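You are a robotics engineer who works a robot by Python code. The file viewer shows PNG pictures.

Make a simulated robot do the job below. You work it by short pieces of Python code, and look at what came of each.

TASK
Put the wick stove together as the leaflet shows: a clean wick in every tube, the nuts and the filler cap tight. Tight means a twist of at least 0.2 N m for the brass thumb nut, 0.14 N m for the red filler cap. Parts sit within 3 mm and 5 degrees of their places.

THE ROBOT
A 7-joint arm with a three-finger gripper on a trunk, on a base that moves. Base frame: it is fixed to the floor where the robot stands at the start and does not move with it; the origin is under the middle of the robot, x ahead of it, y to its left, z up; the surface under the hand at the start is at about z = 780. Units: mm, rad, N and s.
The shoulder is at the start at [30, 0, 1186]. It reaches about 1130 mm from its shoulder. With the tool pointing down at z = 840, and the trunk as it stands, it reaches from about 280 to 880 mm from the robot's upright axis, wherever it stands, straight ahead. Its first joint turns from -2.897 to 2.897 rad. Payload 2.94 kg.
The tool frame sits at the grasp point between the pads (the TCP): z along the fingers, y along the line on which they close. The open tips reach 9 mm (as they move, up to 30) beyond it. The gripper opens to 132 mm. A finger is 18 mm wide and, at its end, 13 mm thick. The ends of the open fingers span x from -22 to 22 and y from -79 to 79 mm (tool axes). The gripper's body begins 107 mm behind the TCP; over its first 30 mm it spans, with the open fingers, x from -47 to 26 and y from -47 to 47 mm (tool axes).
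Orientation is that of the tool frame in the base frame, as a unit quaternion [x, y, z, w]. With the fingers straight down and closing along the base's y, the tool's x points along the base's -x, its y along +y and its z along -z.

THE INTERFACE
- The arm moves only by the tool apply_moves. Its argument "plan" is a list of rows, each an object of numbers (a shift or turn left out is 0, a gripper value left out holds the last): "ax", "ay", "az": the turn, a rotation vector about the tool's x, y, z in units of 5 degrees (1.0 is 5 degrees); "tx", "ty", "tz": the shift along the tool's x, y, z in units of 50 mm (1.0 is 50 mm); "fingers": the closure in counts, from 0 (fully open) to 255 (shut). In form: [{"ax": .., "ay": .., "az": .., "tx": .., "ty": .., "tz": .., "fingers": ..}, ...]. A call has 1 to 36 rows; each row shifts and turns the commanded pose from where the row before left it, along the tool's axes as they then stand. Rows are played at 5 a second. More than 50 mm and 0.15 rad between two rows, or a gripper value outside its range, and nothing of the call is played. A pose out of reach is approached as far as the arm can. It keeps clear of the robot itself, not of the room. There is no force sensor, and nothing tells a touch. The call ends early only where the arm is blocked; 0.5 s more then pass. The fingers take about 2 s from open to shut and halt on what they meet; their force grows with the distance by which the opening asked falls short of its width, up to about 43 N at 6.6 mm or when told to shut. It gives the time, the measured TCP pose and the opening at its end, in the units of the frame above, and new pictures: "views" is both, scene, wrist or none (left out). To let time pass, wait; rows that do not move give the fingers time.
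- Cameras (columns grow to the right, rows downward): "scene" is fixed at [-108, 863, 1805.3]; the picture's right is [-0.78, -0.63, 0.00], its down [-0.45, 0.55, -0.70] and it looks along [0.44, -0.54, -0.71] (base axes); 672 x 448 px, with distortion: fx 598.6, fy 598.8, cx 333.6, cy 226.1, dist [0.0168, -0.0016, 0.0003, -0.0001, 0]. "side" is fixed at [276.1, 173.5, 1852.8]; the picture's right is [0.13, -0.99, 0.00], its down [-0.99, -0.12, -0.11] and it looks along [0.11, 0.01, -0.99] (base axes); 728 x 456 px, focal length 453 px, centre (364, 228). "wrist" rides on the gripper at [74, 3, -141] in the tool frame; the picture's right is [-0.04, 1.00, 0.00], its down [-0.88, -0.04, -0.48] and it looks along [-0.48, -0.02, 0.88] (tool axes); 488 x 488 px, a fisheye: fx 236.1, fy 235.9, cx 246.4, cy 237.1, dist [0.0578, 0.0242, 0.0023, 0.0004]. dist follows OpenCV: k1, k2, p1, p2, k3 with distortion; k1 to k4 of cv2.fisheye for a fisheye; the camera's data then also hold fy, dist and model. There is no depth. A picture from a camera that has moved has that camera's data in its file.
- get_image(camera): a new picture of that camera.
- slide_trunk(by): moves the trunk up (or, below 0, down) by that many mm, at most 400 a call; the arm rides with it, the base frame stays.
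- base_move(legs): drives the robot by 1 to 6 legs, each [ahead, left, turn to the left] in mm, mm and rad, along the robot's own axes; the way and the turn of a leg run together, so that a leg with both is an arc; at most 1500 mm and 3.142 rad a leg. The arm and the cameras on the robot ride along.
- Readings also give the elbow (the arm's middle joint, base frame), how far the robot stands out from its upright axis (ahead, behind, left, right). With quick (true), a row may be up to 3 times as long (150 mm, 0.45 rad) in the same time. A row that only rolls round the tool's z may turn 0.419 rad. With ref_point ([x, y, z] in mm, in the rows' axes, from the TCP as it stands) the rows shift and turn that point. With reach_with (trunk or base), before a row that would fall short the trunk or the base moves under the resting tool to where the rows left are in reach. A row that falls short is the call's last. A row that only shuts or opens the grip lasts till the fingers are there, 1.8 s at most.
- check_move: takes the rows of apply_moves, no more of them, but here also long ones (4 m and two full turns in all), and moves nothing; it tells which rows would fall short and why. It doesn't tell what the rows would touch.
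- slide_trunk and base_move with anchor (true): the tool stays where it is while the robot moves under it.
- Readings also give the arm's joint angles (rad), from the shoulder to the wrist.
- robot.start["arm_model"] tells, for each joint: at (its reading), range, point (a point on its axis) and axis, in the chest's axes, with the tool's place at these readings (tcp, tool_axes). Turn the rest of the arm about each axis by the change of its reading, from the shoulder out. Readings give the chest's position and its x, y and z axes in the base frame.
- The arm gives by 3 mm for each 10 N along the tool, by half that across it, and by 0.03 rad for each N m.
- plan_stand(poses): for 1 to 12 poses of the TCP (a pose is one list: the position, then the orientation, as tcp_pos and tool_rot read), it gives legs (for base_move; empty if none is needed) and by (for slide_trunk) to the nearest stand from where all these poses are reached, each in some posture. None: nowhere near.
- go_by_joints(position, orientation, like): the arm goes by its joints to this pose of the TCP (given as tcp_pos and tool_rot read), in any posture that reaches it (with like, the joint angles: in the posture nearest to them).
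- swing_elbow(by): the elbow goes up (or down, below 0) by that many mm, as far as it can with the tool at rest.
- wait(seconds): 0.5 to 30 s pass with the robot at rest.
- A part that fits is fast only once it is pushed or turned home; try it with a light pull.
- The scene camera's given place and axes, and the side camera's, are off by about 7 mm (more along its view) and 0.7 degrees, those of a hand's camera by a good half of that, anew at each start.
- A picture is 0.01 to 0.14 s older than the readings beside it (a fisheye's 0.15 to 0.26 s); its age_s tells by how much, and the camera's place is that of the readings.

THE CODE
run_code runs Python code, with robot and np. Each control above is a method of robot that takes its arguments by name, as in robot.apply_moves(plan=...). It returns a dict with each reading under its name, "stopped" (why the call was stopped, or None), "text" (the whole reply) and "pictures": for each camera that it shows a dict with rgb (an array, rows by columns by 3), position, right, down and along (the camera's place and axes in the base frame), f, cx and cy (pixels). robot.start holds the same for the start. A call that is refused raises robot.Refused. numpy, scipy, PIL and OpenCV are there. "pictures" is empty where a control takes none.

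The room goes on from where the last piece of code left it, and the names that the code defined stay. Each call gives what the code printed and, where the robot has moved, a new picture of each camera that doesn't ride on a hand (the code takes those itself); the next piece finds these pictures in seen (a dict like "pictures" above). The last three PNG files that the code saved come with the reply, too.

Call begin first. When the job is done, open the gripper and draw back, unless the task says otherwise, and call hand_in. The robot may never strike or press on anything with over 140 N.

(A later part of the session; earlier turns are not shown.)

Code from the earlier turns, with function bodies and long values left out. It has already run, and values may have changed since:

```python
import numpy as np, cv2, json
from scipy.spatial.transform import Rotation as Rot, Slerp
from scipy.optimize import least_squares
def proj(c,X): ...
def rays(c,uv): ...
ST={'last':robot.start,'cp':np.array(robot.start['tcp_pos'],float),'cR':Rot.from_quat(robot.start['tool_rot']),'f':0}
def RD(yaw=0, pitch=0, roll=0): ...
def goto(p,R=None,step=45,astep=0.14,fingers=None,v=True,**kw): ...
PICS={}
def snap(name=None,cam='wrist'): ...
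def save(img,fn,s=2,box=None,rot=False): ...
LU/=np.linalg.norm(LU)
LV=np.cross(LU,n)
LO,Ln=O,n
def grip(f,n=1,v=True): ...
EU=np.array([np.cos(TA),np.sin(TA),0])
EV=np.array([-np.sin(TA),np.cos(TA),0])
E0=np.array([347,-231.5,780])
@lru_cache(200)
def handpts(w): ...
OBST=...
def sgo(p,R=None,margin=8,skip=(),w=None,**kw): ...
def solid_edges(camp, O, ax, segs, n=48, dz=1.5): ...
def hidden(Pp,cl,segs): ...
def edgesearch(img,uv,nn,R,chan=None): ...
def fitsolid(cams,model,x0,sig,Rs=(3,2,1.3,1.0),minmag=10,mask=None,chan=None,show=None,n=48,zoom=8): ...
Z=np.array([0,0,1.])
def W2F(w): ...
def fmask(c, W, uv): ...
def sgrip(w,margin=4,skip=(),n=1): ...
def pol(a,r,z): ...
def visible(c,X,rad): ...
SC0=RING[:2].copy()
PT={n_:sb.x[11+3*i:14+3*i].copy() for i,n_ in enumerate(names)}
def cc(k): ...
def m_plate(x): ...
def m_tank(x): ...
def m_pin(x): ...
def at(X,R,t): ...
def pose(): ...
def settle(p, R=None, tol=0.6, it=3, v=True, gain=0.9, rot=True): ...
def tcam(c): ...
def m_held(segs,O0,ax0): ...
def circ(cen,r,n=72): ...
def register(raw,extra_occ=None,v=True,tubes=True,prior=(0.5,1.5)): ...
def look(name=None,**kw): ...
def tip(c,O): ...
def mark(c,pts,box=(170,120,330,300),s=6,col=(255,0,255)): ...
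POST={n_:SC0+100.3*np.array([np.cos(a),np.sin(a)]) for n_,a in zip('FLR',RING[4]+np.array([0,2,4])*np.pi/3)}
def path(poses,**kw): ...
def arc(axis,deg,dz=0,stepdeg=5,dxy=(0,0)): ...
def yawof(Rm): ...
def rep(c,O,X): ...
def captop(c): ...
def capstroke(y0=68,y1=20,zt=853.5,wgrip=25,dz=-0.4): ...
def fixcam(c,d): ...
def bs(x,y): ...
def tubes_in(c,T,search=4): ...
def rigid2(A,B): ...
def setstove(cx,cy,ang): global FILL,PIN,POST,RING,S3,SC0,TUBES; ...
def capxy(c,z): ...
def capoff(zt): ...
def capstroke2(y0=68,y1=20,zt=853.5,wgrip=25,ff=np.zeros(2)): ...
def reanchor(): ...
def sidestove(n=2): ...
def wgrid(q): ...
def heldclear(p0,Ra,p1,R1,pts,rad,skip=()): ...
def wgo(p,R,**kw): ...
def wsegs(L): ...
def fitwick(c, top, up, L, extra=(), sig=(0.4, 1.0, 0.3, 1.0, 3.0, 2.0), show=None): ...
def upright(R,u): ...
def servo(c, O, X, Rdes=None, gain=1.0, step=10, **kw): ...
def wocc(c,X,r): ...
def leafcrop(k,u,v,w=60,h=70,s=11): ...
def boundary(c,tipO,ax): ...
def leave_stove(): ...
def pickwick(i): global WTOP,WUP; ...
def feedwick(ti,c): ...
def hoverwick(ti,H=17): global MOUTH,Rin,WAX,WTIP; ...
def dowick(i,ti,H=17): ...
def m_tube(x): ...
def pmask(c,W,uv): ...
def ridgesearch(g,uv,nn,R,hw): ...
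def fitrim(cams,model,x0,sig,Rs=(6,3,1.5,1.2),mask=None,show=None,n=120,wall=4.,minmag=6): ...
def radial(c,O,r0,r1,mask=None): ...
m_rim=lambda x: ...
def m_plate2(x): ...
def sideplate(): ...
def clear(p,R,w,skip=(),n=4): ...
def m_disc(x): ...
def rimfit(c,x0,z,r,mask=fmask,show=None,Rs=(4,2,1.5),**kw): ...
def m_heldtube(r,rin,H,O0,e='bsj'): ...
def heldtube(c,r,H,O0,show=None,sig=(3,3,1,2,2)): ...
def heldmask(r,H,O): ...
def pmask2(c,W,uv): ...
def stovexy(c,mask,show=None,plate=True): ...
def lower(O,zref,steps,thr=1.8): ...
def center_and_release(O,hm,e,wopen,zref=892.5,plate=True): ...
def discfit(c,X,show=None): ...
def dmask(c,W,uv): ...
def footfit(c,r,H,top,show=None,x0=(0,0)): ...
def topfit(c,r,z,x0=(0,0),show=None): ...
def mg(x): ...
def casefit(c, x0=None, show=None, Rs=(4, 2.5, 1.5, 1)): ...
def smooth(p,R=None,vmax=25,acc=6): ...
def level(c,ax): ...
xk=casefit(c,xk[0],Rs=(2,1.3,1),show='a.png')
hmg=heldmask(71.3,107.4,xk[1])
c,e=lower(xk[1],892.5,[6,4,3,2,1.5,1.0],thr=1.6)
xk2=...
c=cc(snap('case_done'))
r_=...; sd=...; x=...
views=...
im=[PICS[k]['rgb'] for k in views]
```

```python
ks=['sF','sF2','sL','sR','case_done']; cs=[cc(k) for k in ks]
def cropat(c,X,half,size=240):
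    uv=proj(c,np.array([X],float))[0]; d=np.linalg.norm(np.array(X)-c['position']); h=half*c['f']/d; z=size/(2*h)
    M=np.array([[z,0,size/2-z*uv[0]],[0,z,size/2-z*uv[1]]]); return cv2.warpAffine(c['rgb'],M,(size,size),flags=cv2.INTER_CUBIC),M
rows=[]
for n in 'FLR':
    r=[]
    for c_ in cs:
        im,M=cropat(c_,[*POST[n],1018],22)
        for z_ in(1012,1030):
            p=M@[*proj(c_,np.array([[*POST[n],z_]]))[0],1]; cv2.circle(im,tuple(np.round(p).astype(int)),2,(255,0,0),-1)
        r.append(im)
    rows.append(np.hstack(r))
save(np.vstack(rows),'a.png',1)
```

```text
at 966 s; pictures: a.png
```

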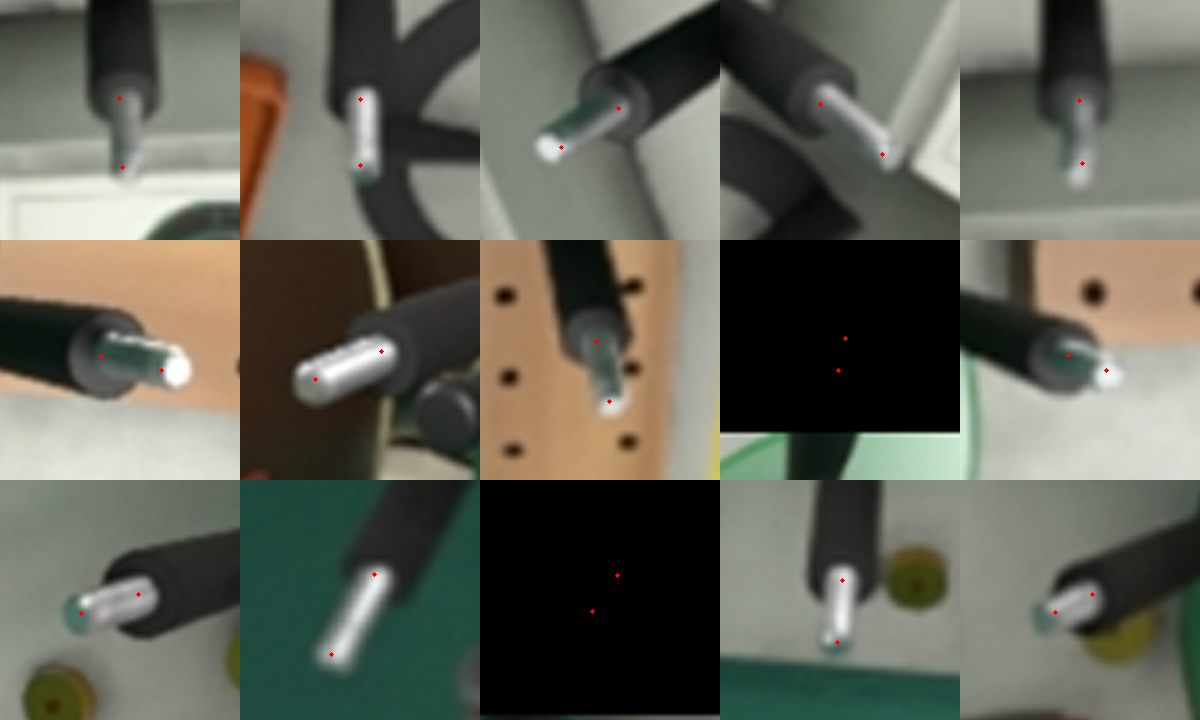

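```python
def shiftcam(c,d):
    c2=dict(c); c2['position']=c['position']+d; 
    if 'tp' in c: c2['tp']=c['tp']+d
    return c2
def fitmulti(cams,model,x0,sig,Rs=(2.5,1.5,1,1),minmag=8,mask=None,n=36,sp=0.6,show=None,size=240,which=None):
    nx=len(x0); x=np.r_[x0,np.zeros(3*len(cams) if sp else 0)].astype(float); x00=x.copy(); sg=np.r_[sig,np.full(len(x)-nx,sp)]
    imgs=[c['rgb'].astype(np.float32) for c in cams]
    def cam(i,x): return shiftcam(cams[i],x[nx+3*i:nx+3*i+3]) if sp else cams[i]
    for R in Rs:
        data=[]
        for i,img in enumerate(imgs):
            c=cam(i,x)
            for j,(O,ax,segs) in enumerate(model(x[:nx])):
                Pp,Tt,cl,F=solid_edges(c['position'],O,ax,segs,segs[0].get('n',n)); W=Pp@F.T+O
                uv=proj(c,W); tg=proj(c,W+0.1*Tt@F.T)-uv; tg/=np.linalg.norm(tg,axis=1)[:,None]+1e-12; nn=np.c_[-tg[:,1],tg[:,0]]
                ok=~hidden(Pp,cl,segs)&(uv>3).all(1)&(uv[:,0]<img.shape[1]-4)&(uv[:,1]<img.shape[0]-4)
                if mask is not None: ok&=mask(c,W,uv)
                off,mag=edgesearch(img,uv,nn,R,None); ok&=mag>minmag
                data.append((i,j,ok,uv+nn*off[:,None],nn,np.sqrt(np.clip(mag/40,0,1))))
        def f(x):
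            M=model(x[:nx]); res=[]
            for i,j,ok,tgt,nn,wt in data:
                if not ok.any(): continue
                c=cam(i,x); O,ax,segs=M[j]; Pp,Tt,cl,F=solid_edges(c['position'],O,ax,segs,segs[0].get('n',n)); r=(((proj(c,Pp@F.T+O)-tgt)*nn).sum(1)*wt)[ok]/0.3
                res.append(np.sign(r)*np.sqrt(np.log1p(r*r)))
            return np.r_[np.concatenate(res),(x-x00)/sg]
        s=least_squares(f,x,max_nfev=12); x=s.x
    sd=np.sqrt(np.diag(np.linalg.pinv(s.jac.T@s.jac)))
    if show:
        M=model(x[:nx]); G={}
        for i,j,ok,tgt,nn,wt in data:
            if which is not None and j not in which: continue
            c=cam(i,x); O,ax,segs=M[j]; Pp,Tt,cl,F=solid_edges(c['position'],O,ax,segs,segs[0].get('n',n)); uv=proj(c,Pp@F.T+O); vis=~hidden(Pp,cl,segs)
            m=(uv.min(0)+uv.max(0))/2; h=max(np.ptp(uv,axis=0))/2+4; z=size/(2*h); A=np.array([[z,0,size/2-z*m[0]],[0,z,size/2-z*m[1]]]); im=cv2.warpAffine(c['rgb'],A,(size,size),flags=cv2.INTER_CUBIC)
            for p,o_,v_ in zip(uv,ok,vis):
                if v_: cv2.circle(im,tuple(np.round(A@[*p,1]).astype(int)),1,(0,255,255) if o_ else (255,0,255),-1)
            G.setdefault(j,[]).append(im)
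        save(np.vstack([np.hstack(v) for v in G.values()]) if len(cams)>1 else np.hstack([v[0] for v in G.values()]),show,1)
    return x[:nx],sd[:nx],x[nx:].reshape(-1,3)
def mposts(x):
    out=[]
    for k in range(3):
        a=np.radians(x[2]+120*k); out.append((np.array([x[0]+x[3]*np.cos(a),x[1]+x[3]*np.sin(a),0]),Z,[dict(r=x[4],z0=x[5]-30,z1=x[5],e='ts',n=24),dict(r=x[6],z0=x[5],z1=x[7],e='ts')]))
    out.append((np.array([x[8],x[9],0]),Z,[dict(r=73.35,rin=69.16,hollow=True,z0=892.5,z1=999.8,e='ti',n=60)]))
    return out
x,sd,dp=fitmulti(cs,mposts,[*SC0,10.1,100.3,7,1012.5,3,1032,430.4,102],[3,3,2,2,1,3,1,3,3,3],mask=fmask,show='a.png',which=(0,1,2)); print(x,sd,dp)
```

```text
[ 430.22  101.51   10.22  100.78    6.8  1011.87    2.16 1031.9   430.39  101.7 ] [0.27 0.27 0.01 0.05 0.02 0.1  0.02 0.08 0.27 0.27] [[ 0.42 -1.   -0.28]
 [-0.05  0.38  0.04]
 [-0.11  0.72 -0.09]
 [ 0.4  -0.59  0.38]
 [-0.67  0.5   0.04]]
at 966 s; pictures: a.png
```

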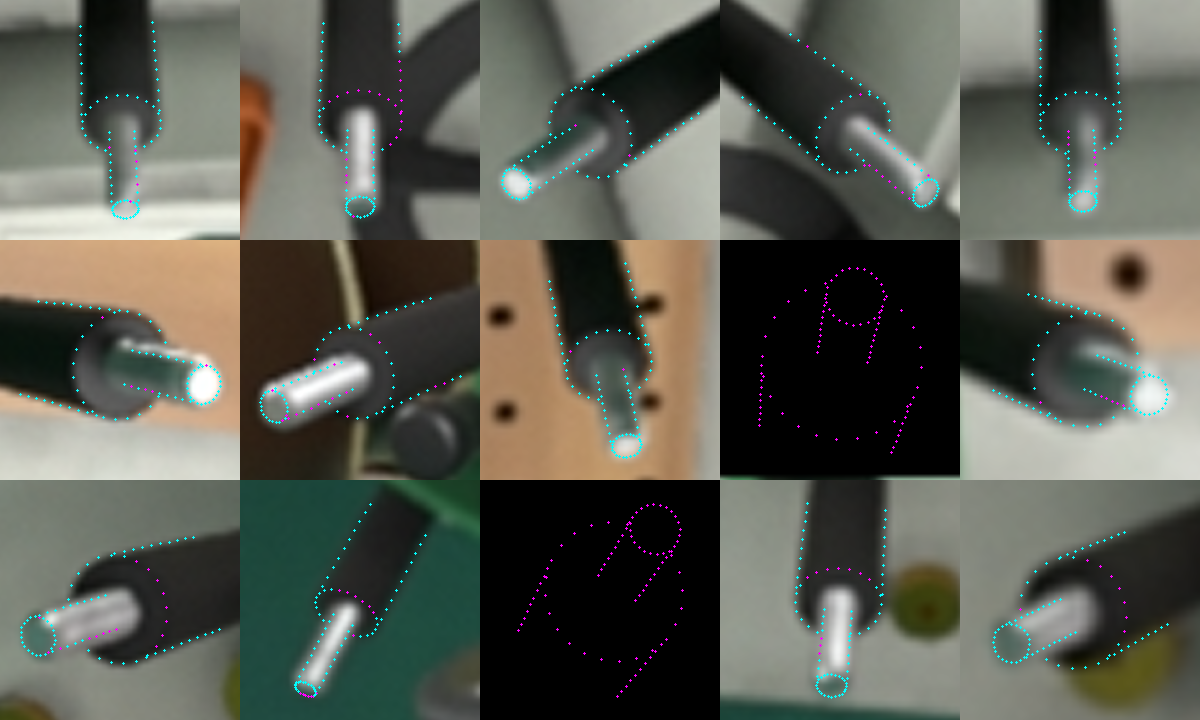

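```python
STV=np.array([430.22,101.51,10.22,100.78])
def studxy(S=None):
    S=STV if S is None else S
    return {n:S[:2]+S[3]*np.array([np.cos(np.radians(S[2]+120*k)),np.sin(np.radians(S[2]+120*k))]) for k,n in enumerate('FLR')}
def setposts():
    for n,p in studxy().items(): POST[n]=p; OBST['post'+n]=(*p,7.2,840,1012); OBST['stud'+n]=(*p,3.2,1000,1032)
setposts()
OBST['ringt']=(727.4,-35.8,114,780,820); OBST['tray']=(545,-120,85,780,805); OBST['darkw']=(895,-45,60,780,850)
sgo([450,20,1090],RD(10,10)); sgo([690,-20,1000],RD(10,10)); reanchor()
views={'r1':([735,-25,930],RD(10,0)),'r2':([680,-20,870],RD(10,20)),'r3':([715,-10,880],RD(-50,15)),'r4':([720,-30,890],RD(60,0))}
for k,(p,R) in views.items():
    sgo(p,R,margin=15); ST['last']=robot.wait(seconds=0.5); snap(k)
im=[PICS[k]['rgb'] for k in views]
save(np.vstack([np.hstack(im[:2]),np.hstack(im[2:])]),'a.png',1.5)
```

```text
clear (35.6, 'tips', 'studR', np.float64(0.29))
t 968.8 tcp [447.5, 19.9, 1089.5] err [-2.5 -0.1 -0.5] [0.14 0.1  0.15] w 119.8
clear (38.8, 'tips', 'studF', np.float64(0.32))
t 970.5 tcp [687.7, -20.0, 997.7] err [-2.3  0.  -2.3] [0.22 0.46 0.15] w 119.8
clear (41.3, 'fing', 'leaflet', np.float64(1.0))
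t 971.8 tcp [736.3, -24.6, 932.3] err [1.3 0.4 2.3] [-0.01  0.11 -0.13] w 119.8
clear (29.8, 'tips', 'ringt', np.float64(1.0))
t 973.3 tcp [680.5, -20.2, 871.9] err [ 0.5 -0.2  1.9] [-0.22 -0.25 -0.03] w 119.8
clear (20.2, 'fing', 'leaflet', np.float64(0.82))
t 975.7 tcp [715.9, -8.8, 880.3] err [0.9 1.2 0.3] [ 0.16 -0.05 -0.22] w 119.8
clear (19.7, 'fing', 'leaflet', np.float64(0.15))
t 979.5 tcp [720.5, -28.4, 891.5] err [0.5 1.6 1.5] [ 0.02 -0.26 -0.16] w 119.8
at 980 s; pictures: scene, side, a.png
```

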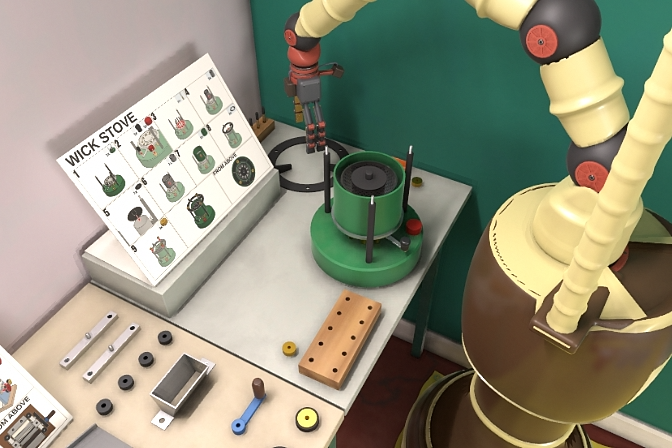

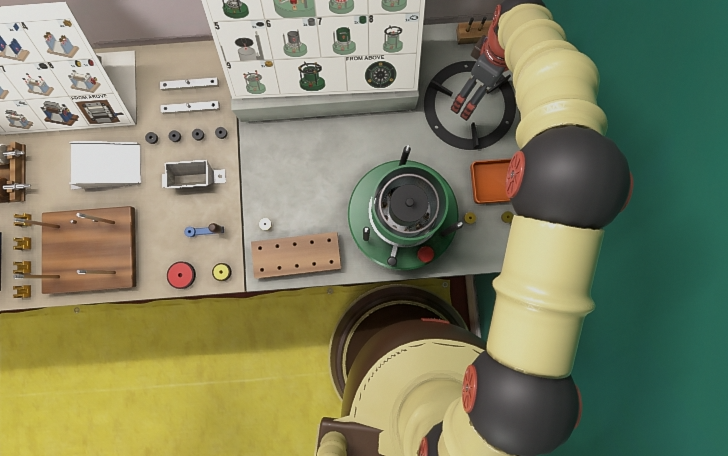

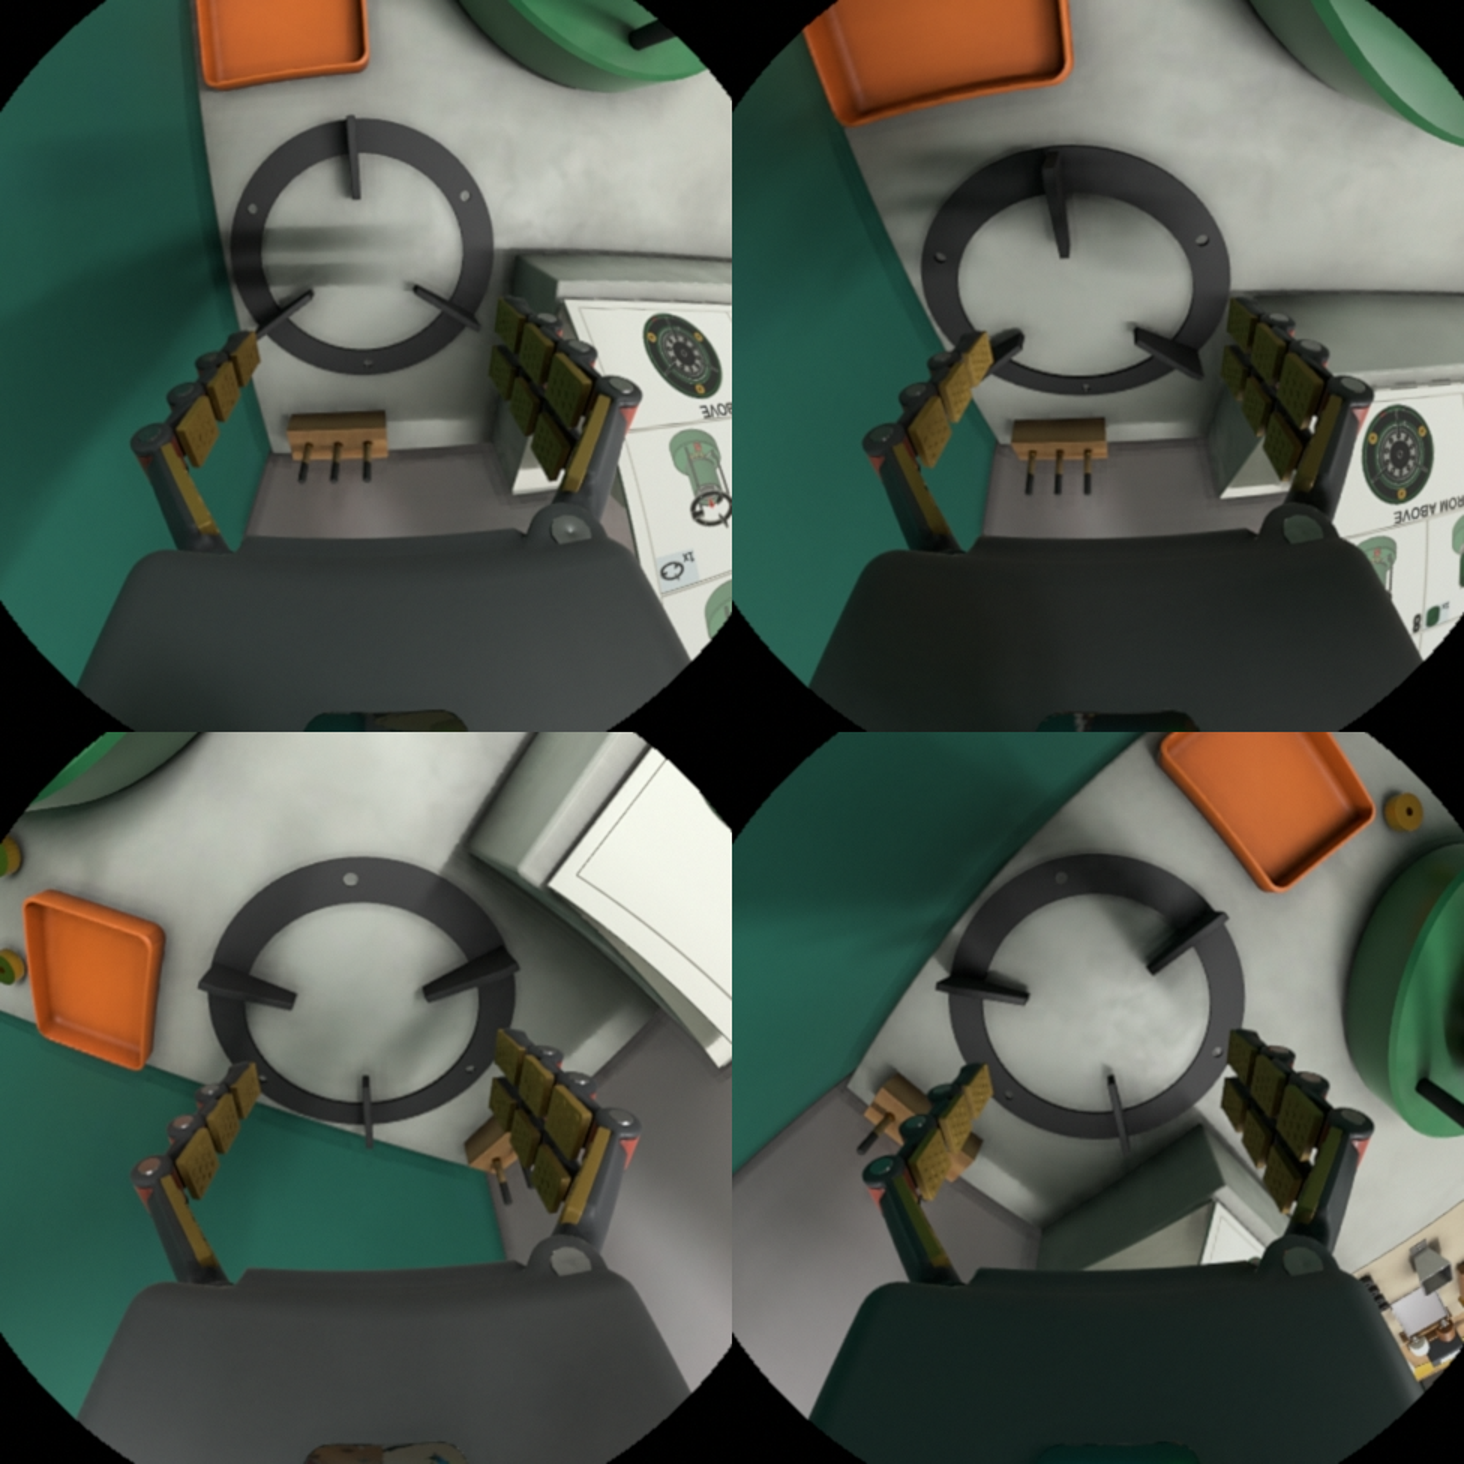

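```python
print(ST['last']['text'])
cs=[cc(k) for k in('r1','r2','r3','r4')]
def mring(x):
    out=[(np.array([x[0],x[1],0]),Z,[dict(r=x[3],rin=x[4],hollow=True,z0=x[5],z1=x[6],e='tbij',n=90)])]
    for k in range(3):
        a=np.radians(x[2]+120*k); out.append((np.array([x[0]+x[7]*np.cos(a),x[1]+x[7]*np.sin(a),0]),Z,[dict(r=10,rin=x[8],hollow=True,z0=x[5],z1=x[6],e='ij',n=20)]))
    return out
x,sd,dp=fitmulti(cs,mring,[727.4,-35.8,10.7,113,86,780,784,100.8,3.8],[3,3,2,3,3,1,3,2,1],mask=fmask,show='a.png',size=300,Rs=(4,2.5,1.5,1,1)); print(x,sd,dp)
RX=x
```

```text
time_s: 980.0
tcp_pos: [720.8, -28.8, 891.6]
tool_rot: [-0.499, 0.867, -0.001, 0.002]
gripper_width: 119.8
joint angles: [0.044, 0.665, 0.475, 1.189, 0.002, 0.806, -1.091]
elbow: [388.6, -17.1, 1412.8]
trunk travel left (down, up): [-248.0, 292.0]
robot x, y, heading: [-1.6, 3.8, 0.003]
stands out: [795.0, 270.0, 271.0, 270.0]
chest position: [3.4, 0.8, 1183.5]
chest axes: [[1.0, 0.0, -0.003], [0.0, 1.0, -0.0003], [0.003, 0.0003, 1.0]]
[727.1  -34.98  10.75 113.95  86.   781.39 781.4  100.44   3.41] [0.38 0.3  0.02 0.3  0.22 0.64 0.64 0.26 0.03] [[-0.09 -0.06 -0.83]
 [-0.06 -0.21  0.29]
 [-0.58  0.83  0.37]
 [ 0.74 -0.59 -0.22]]
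at 980 s; pictures: a.png
```

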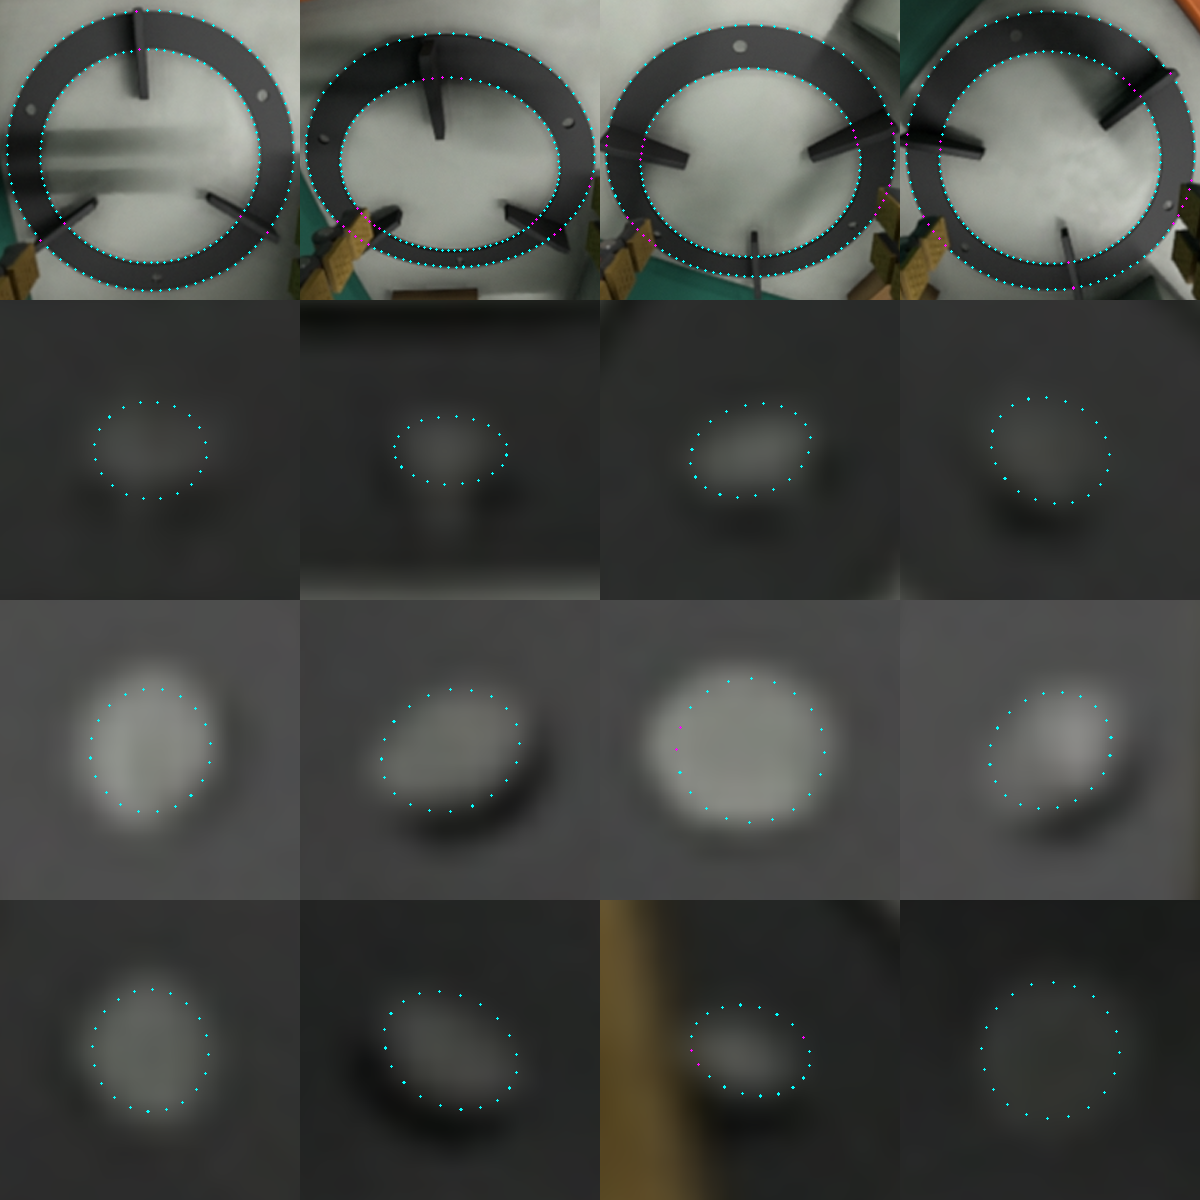

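```python
def planeview(c,O,u,v,ur,vr,s=6,gain=2.5):
    a=np.arange(ur[0],ur[1],1/s); b=np.arange(vr[1],vr[0],-1/s); A,B=np.meshgrid(a,b); W=O+A[...,None]*u+B[...,None]*v
    uv=proj(c,W.reshape(-1,3)).reshape(*A.shape,2).astype(np.float32); im=cv2.remap(c['rgb'],uv[...,0],uv[...,1],cv2.INTER_CUBIC)
    im=(255*(im/255.)**(1/gain*1.4)).astype(np.uint8)
    for t in np.arange(np.ceil(ur[0]/10)*10,ur[1],10): x_=int((t-ur[0])*s); cv2.line(im,(x_,0),(x_,6),(255,255,0),1); cv2.putText(im,'%d'%t,(x_-10,18),0,.35,(255,255,0),1)
    for t in np.arange(np.ceil(vr[0]/10)*10,vr[1],10): y_=int((vr[1]-t)*s); cv2.line(im,(0,y_),(8,y_),(255,255,0),1); cv2.putText(im,'%d'%t,(10,y_+4),0,.35,(255,255,0),1)
    return im
ims=[]
for ci,A in[(2,70.75),(2,190.75),(3,190.75),(3,310.75),(1,70.75),(0,70.75)]:
    u=np.array([np.cos(np.radians(A)),np.sin(np.radians(A)),0]); nrm=np.cross(Z,u); O=np.array([*RX[:2],780.]); sg=np.sign((cs[ci]['position']-O)@nrm)
    ims.append(planeview(cs[ci],O+sg*3*nrm,u,Z,(30,130),(-15,50)))
save(np.vstack([np.hstack(ims[i:i+2]) for i in(0,2,4)]),'a.png',1)
_se=solid_edges; _hid=hidden
def hidden(Pp,cl,segs):
    h=_hid(Pp,cl,segs)
    for s in segs:
        if s.get('sil'):
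            rr=np.hypot(Pp[:,0],Pp[:,1]); nr=Pp[:,:2]/rr[:,None]; facing=((cl[:2]-Pp[:,:2])*nr).sum(1)>0
            top=np.isclose(Pp[:,2],s['z1']); bot=np.isclose(Pp[:,2],s['z0']); out=np.isclose(rr,s['r']); inn=np.isclose(rr,s.get('rin',-1))
            h|=(out&top&facing)|(out&bot&~facing)|(inn&top&~facing)|(inn&bot&facing)
    return h
def mring(x):
    out=[(np.array([x[0],x[1],0]),Z,[dict(r=x[3],rin=x[4],hollow=True,z0=x[5],z1=x[6],e='tbij',n=90,sil=1)])]
    for k in range(3):
        a=np.radians(x[2]+120*k); out.append((np.array([x[0]+x[7]*np.cos(a),x[1]+x[7]*np.sin(a),0]),Z,[dict(r=10,rin=x[8],hollow=True,z0=x[5],z1=x[6],e='ij',n=20,sil=1)]))
    return out
x,sd,dp=fitmulti(cs,mring,[727.1,-35,10.75,113.5,86,780,783,100.6,4],[3,3,2,3,3,1,3,2,1],mask=fmask,show='b.png',size=200,Rs=(2.5,1.5,1,1)); print(x,sd,dp)
RX=x
for A in(70.75,190.75-360,-49.25):
    for r in(70,80):
        p=np.array([RX[0]+r*np.cos(np.radians(A)),RX[1]+r*np.sin(np.radians(A)),815]); print(A,r,clear(p,RD(A),30,skip=('ringt','table')))
```

```text
[726.87 -34.86  10.84 113.22  86.3  780.5  783.81 100.27   4.05] [0.38 0.3  0.03 0.3  0.23 0.64 0.64 0.27 0.04] [[-0.19  0.03 -0.57]
 [ 0.15 -0.13  0.55]
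 [-0.5   0.62 -0.05]
 [ 0.55 -0.53 -0.14]]
70.75 70 [(21.9, 'palm', 'leaflet'), (27.8, 'fing', 'leaflet'), (34.1, 'wrist', 'leaflet'), (39.3, 'tips', 'leaflet')]
70.75 80 [(13.1, 'palm', 'leaflet'), (18.5, 'fing', 'leaflet'), (24.5, 'wrist', 'leaflet'), (30.5, 'tips', 'leaflet')]
-169.25 70 [(15.7, 'fing', 'tray'), (19.8, 'tips', 'tray'), (73.3, 'wrist', 'wall'), (81.1, 'fing', 'wall')]
-169.25 80 [(6.0, 'fing', 'tray'), (10.1, 'tips', 'tray'), (73.4, 'wrist', 'wall'), (81.2, 'fing', 'wall')]
-49.25 70 [(12.0, 'wrist', 'wall'), (17.2, 'palm', 'wall'), (24.5, 'fing', 'darkw'), (34.2, 'fing', 'wall')]
-49.25 80 [(3.3, 'wrist', 'wall'), (8.6, 'palm', 'wall'), (22.5, 'fing', 'darkw'), (25.5, 'fing', 'wall')]
at 980 s; pictures: a.png, b.png
```

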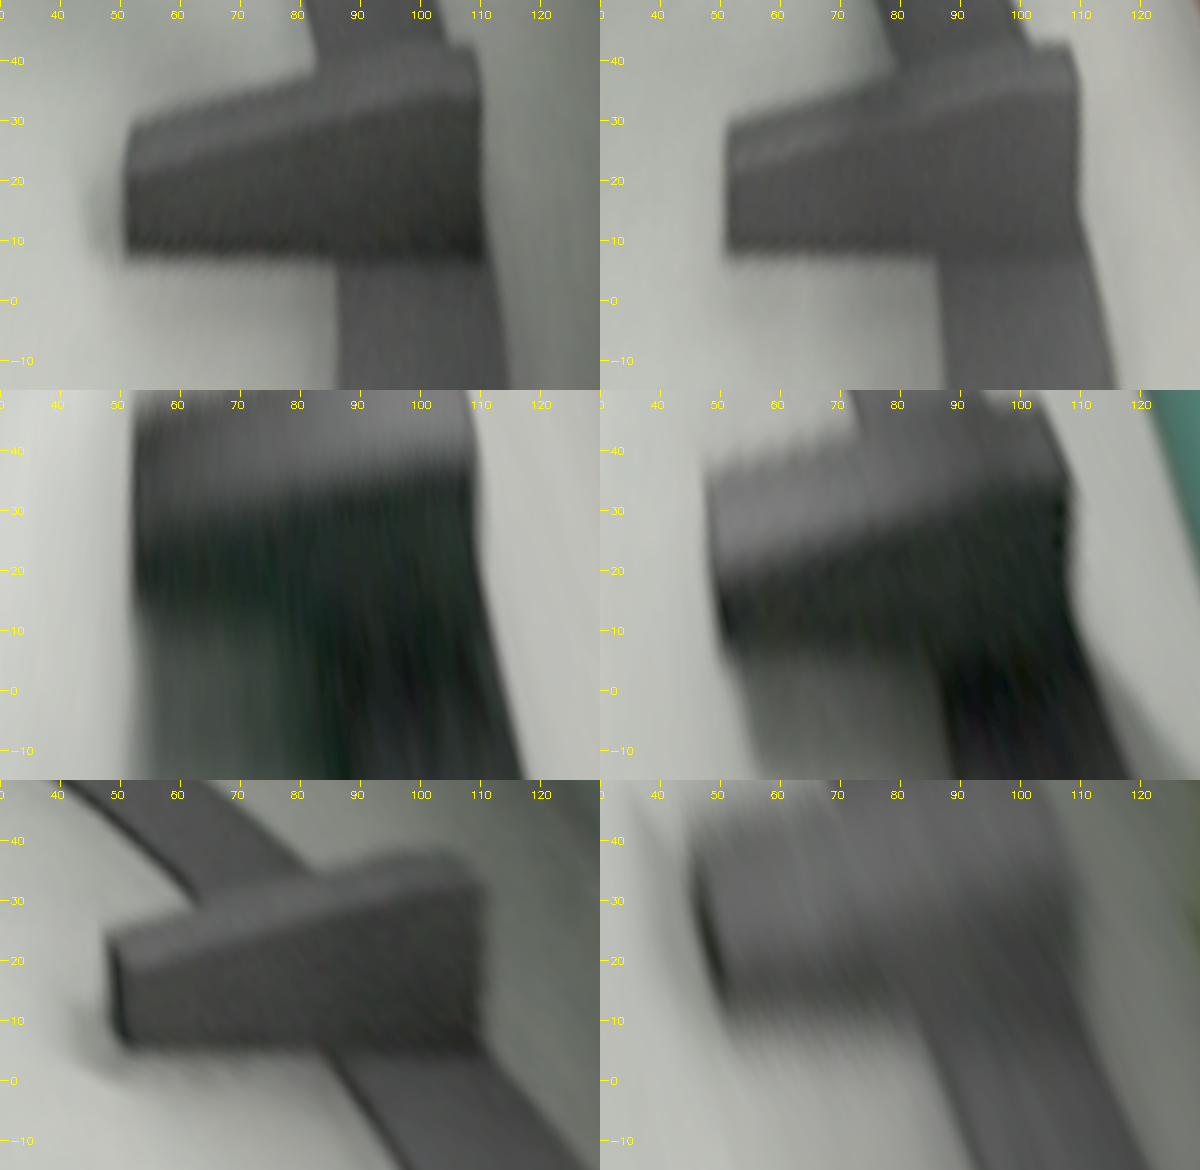

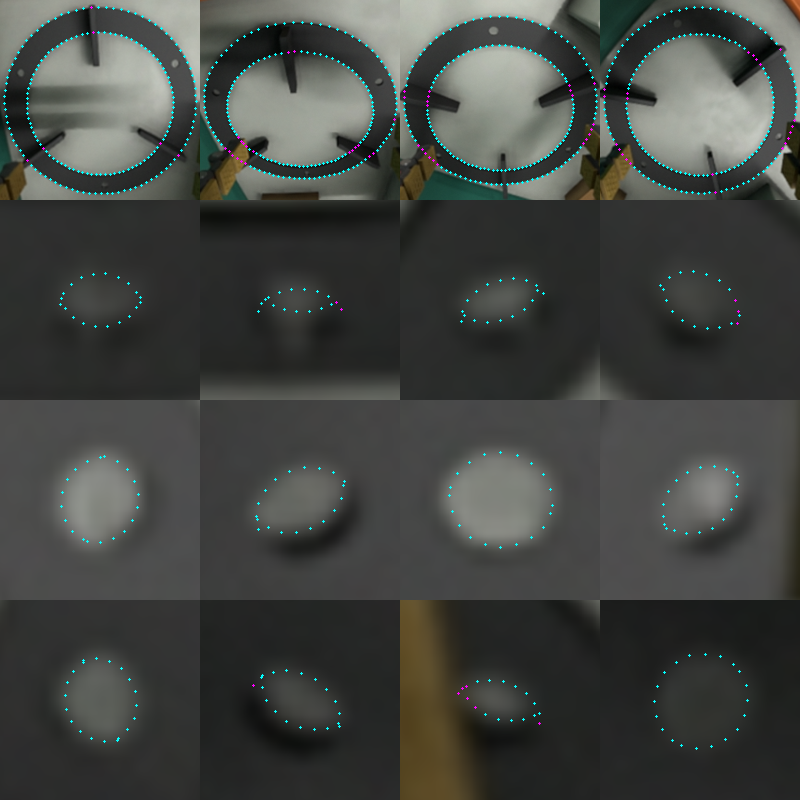

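```python
print(LO,LU,LV,Ln)
# pedestal corner points seen in r1 and r3 (pixel coordinates from the 1.5x mosaic)
def px(k,x,y):
    i=['r1','r2','r3','r4'].index(k); return np.array([x/1.5-488*(i%2),y/1.5-488*(i//2)])
cr={k:cc(k) for k in('r1','r2','r3','r4')}
def tri2(obs):
    A=np.zeros((3,3));b=np.zeros(3)
    for c_,uv in obs:
        d=rays(c_,np.array([uv],float))[0]; d/=np.linalg.norm(d); P=np.eye(3)-np.outer(d,d); A+=P; b+=P@c_['position']
    X=np.linalg.solve(A,b); return X,[np.round(proj(c_,X[None])[0]-uv,1) for c_,uv in obs]
for nm,o in{'ped foot':[('r1',514,258),('r3',472,848),('r4',1201,1126)],'leaf corner':[('r1',563,299),('r3',549,883),('r4',1215,1203)]}.items():
    X,res=tri2([(cr[k],px(k,a,b)) for k,a,b in o]); print(nm,X,res,'u',(X-LO)@LU,'EU,EV',(X-E0)@EU,(X-E0)@EV)
A=70.84; GR=np.array([RX[0]+73*np.cos(np.radians(A)),RX[1]+73*np.sin(np.radians(A)),815.3])
for nm,pts in handpts(26).items():
    Pw=RD(A).apply(pts)+GR; print(nm,((Pw-E0)@EU).max(),((Pw-E0)@EV).max(),Pw[:,2].min())
```

```text
[735.44 283.82 993.27] [ 0.15 -0.99  0.  ] [-0.5  -0.08 -0.86] [-0.85 -0.13  0.51]
ped foot [703.08  97.83 785.45] [array([ 1.8, -0.7]), array([-1.1,  0.8]), array([-1.4, -0. ])] u 178.97900995223245 EU,EV 412.8250792089814 254.616527992099
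leaf corner [711.81 102.82 867.53] [array([0.3, 0.4]), array([0.5, 0.6]), array([ 0.4, -0.7])] u 175.36327787033633 EU,EV 422.34521459850043 257.8326514547417
palm 501.10369616652736 232.54875749881012 920.3
cam 441.2134547276566 164.45593774386793 947.3
wrist 502.27958950532184 237.8769519536993 985.3
tips 474.3982767307241 214.98646622313527 785.6636363636363
fing 493.54482510988544 229.02387597004196 807.6636363636363
at 980 s; pictures: none, as the robot has not moved
```

```python
sgrip(26,skip=('ringt',)); sgo(GR+[0,0,50],RD(A),margin=12); c=settle(GR+[0,0,50],RD(A))
RP=[113.22,86.3,780.5,783.81,100.27,4.05]
x,sd,dp=fitmulti([c],lambda x:mring([*x,*RP]),RX[:3],[3,3,2],mask=fmask,show='a.png',size=300,sp=0); print(x,sd)
save(c['rgb'],'b.png',2)
```

```text
grip 205 w 25.5 t 981.9
clear (15.7, 'tips', 'ringt', np.float64(1.0))
t 982.8 tcp [752.9, 35.5, 865.1] err [ 2.07  1.4  -0.2 ] [-0.13  0.19  0.2 ] w 25.5
 settle 0 [-1.56 -0.64  0.41] [0.01 0.16 0.08]
 settle 1 [-0.72 -0.27 -1.29] [-0.02  0.2   0.05]
 settle 2 [ 1.18 -0.5  -0.44] [0.01 0.15 0.07]
 settle 3 [0.42 1.37 1.47] [ 0.18 -0.17 -0.31]
[726.08 -35.44  10.94] [0.04 0.05 0.04]
at 986 s; pictures: scene, side, a.png, b.png
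```

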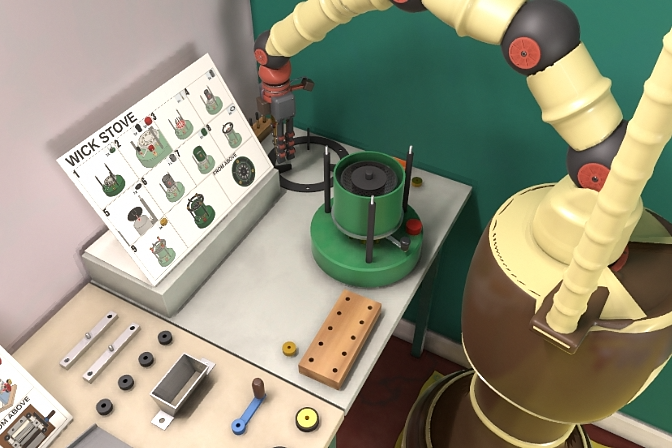

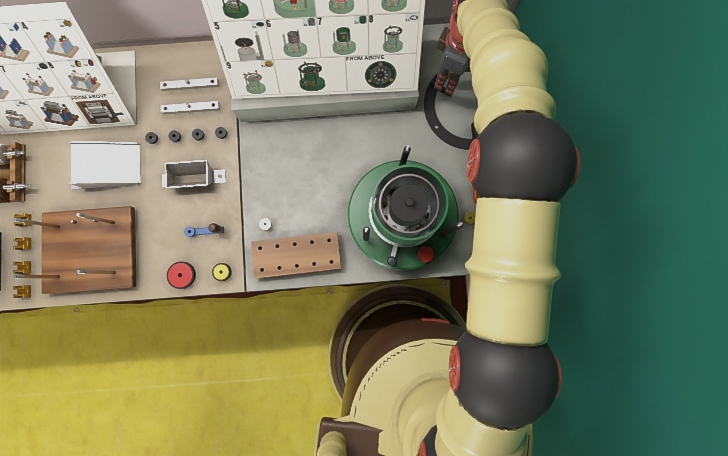

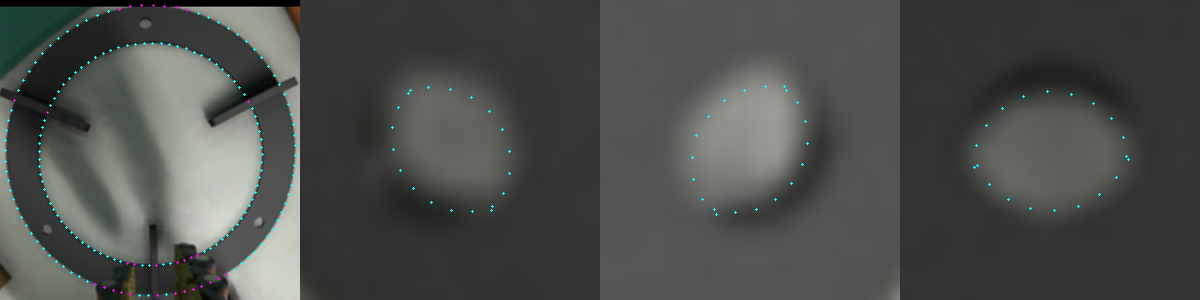

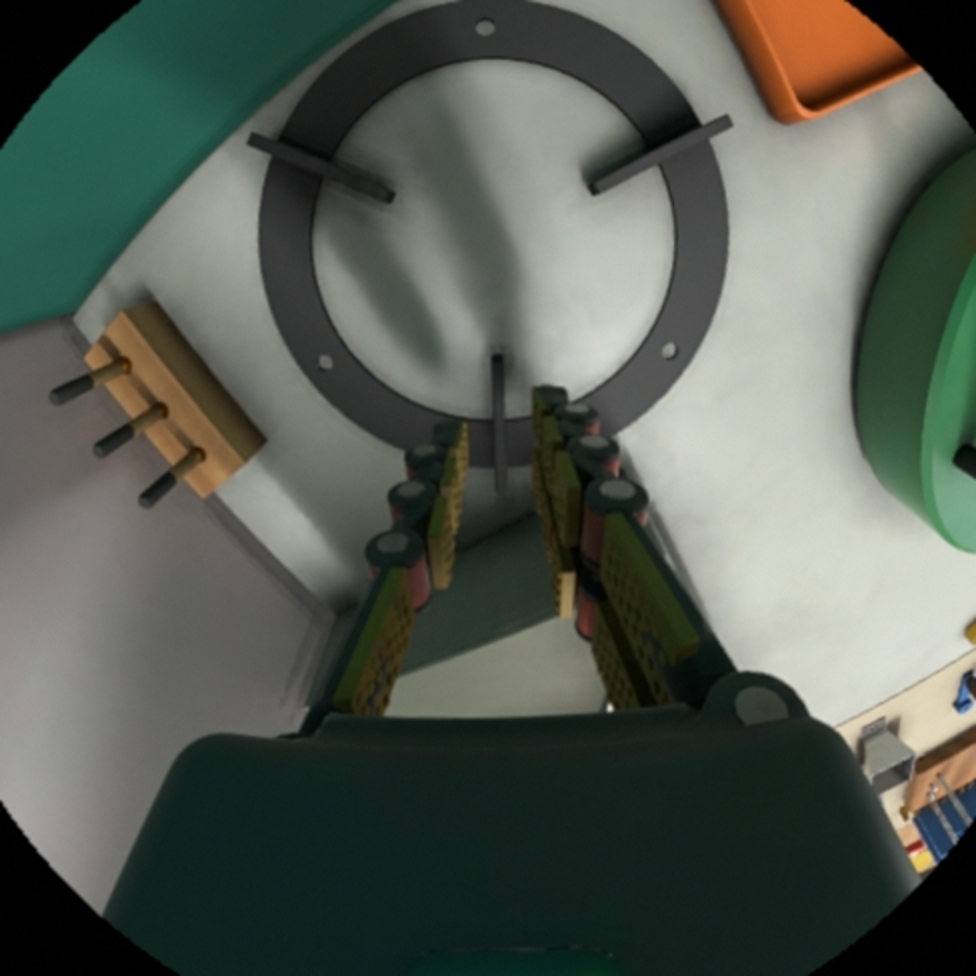

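```python
A=x[2]+60; GR=np.array([x[0]+73*np.cos(np.radians(A)),x[1]+73*np.sin(np.radians(A)),816.0])
servo(c,[0,0,0],GR+[0,0,5],RD(A),step=15); ST['last']=robot.wait(seconds=0.5); c=cc(snap())
x,sd,dp=fitmulti([c],lambda x:mring([*x,*RP]),x,[3,3,2],mask=fmask,sp=0); print(x,c['tp'])
GR=np.array([x[0]+73*np.cos(np.radians(A)),x[1]+73*np.sin(np.radians(A)),815.6]); servo(c,[0,0,0],GR,RD(x[2]+60),step=5)
grip(W2F(13),1); grip(255,3)
def ringframe(x):
    # x: centre of the underside (tool frame), tilt about tool x / y (deg), angle (deg)
    R=Rot.from_rotvec(np.radians([x[3],x[4],0]))*Rot.from_euler('z',x[5],degrees=True); return np.array(x[:3]),R
def ringholes(x,rh=100.27):
    O,R=ringframe(x); return np.array([O+R.apply([rh*np.cos(np.radians(120*k)),rh*np.sin(np.radians(120*k)),0]) for k in range(3)])
def mheldring(x):
    O,R=ringframe(x); ax=R.apply([0,0,-1.])
    out=[(O,ax,[dict(r=RP[0],rin=RP[1],hollow=True,z0=0,z1=3.3,e='tbij',n=120,sil=1)])]
    for H in ringholes(x): out.append((H,ax,[dict(r=10,rin=RP[5],hollow=True,z0=0,z1=3.3,e='ij',n=24,sil=1)]))
    return out
def ringfit(c,x0,show=None,Rs=(3,2,1.3,1)):
    x,sd,_=fitmulti([tcam(c)],mheldring,x0,[3,3,3,3,3,2],mask=fmask,sp=0,show=show,size=300,Rs=Rs); return x,sd
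ST['last']=robot.wait(seconds=0.5); c=cc(snap('rg0')); xr,sd=ringfit(c,[73,0,35,0,0,0]); print(xr,sd,c['tp'],c['w'])
goto(ST['cp']+[0,0,8],step=4); ST['last']=robot.wait(seconds=1); c=cc(snap('rg1')); xr,sd=ringfit(c,xr,show='a.png'); print(xr,sd,c['tp']-ST['cp'],c['w'])
ST['last']=robot.wait(seconds=5); c=cc(snap('rg1')); xr,sd=ringfit(c,xr); print(xr,c['tp']-ST['cp'],c['w'])
save(c['rgb'],'c.png',2)
```

```text
[727.19 -34.59  10.85] [751.64  34.39 822.77]
grip 230 w 12.8 t 989.6
grip 255 w 6.1 t 991.6
[73.53  0.29 34.01  0.39  0.47  0.03] [0.07 0.11 0.04 0.12 0.09 0.06] [748.69  33.95 814.68] 6.1
t 993.0 tcp [751.0, 34.0, 821.1] err [ 2.27  0.31 -1.  ] [ 0.72 -0.14 -0.08] w 6.1
[72.8   1.09 36.49  0.34 -1.22  0.02] [0.11 0.16 0.05 0.15 0.13 0.08] [2.25 0.07 1.5 ] 6.1
[72.63  0.93 37.45  0.22 -1.85  0.02] [2.27 0.13 1.49] 6.1
at 999 s; pictures: scene, side, a.png, c.png
```

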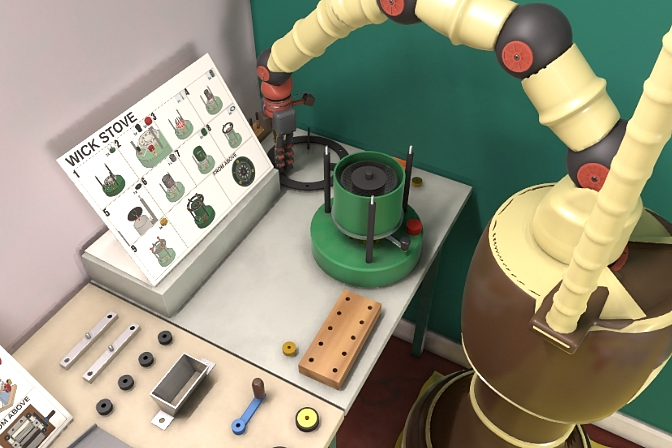

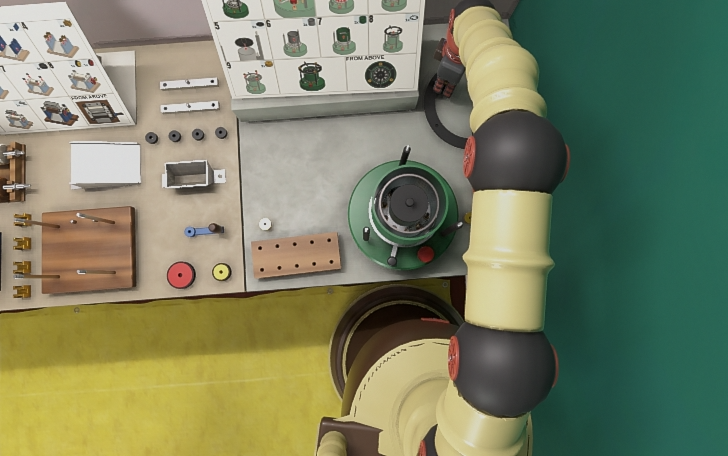

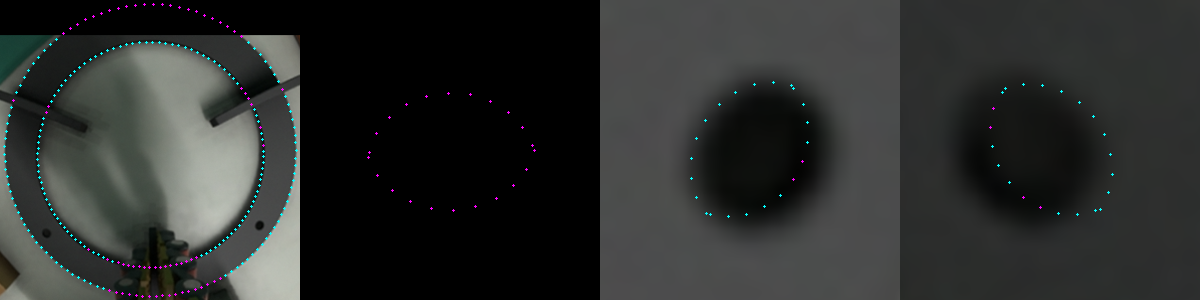

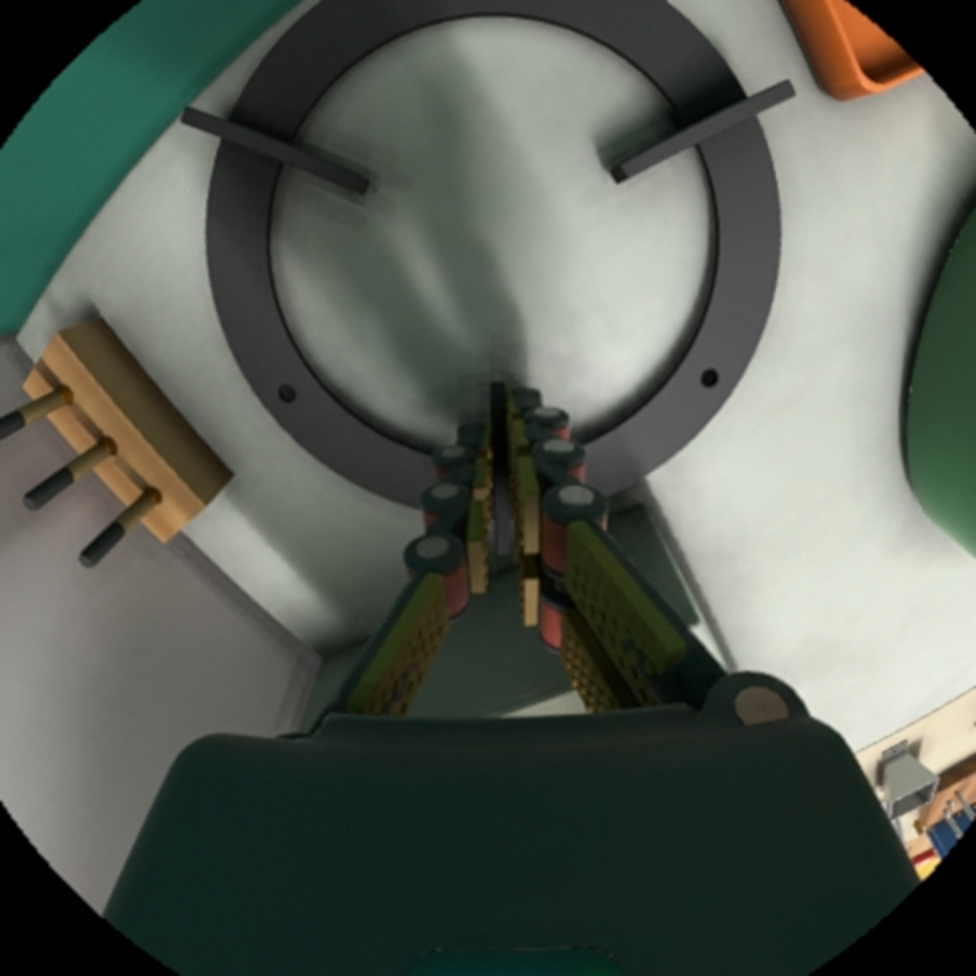

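```python
def holdlevel(c,xr,lead=0):
    O,R=ringframe(xr); ax=(Rot.from_euler('y',lead,degrees=True)*R).apply([0,0,-1.]); return level(c,ax)
smooth(ST['cp']+[-4,0,20],holdlevel(c,xr),vmax=8)
out=[]
for i in range(4):
    ST['last']=robot.wait(seconds=0.5 if i==0 else 2); c=cc(snap()); out.append((ST['last']['time_s'],c))
for t,c in out:
    xr,sd=ringfit(c,xr,Rs=(4,2,1.3),show='a.png'); print(t,xr,(ringholes(xr)@c['tR'].T+c['tp'])[:,2])
save(c['rgb'],'c.png',2)
```

```text
1000.8 [72.43  3.45 39.21  2.4  -3.48  1.04] [802.84 803.99 810.97]
1002.8 [72.27 -0.61 41.7  -1.05 -5.32 -0.25] [797.14 808.17 804.85]
1004.8 [71.84 -0.67 43.65 -1.12 -6.77 -0.29] [792.63 807.56 804.06]
1006.8 [71.4  -0.34 45.25 -0.84 -7.97 -0.2 ] [788.99 806.61 803.96]
at 1007 s; pictures: scene, side, a.png, c.png
```

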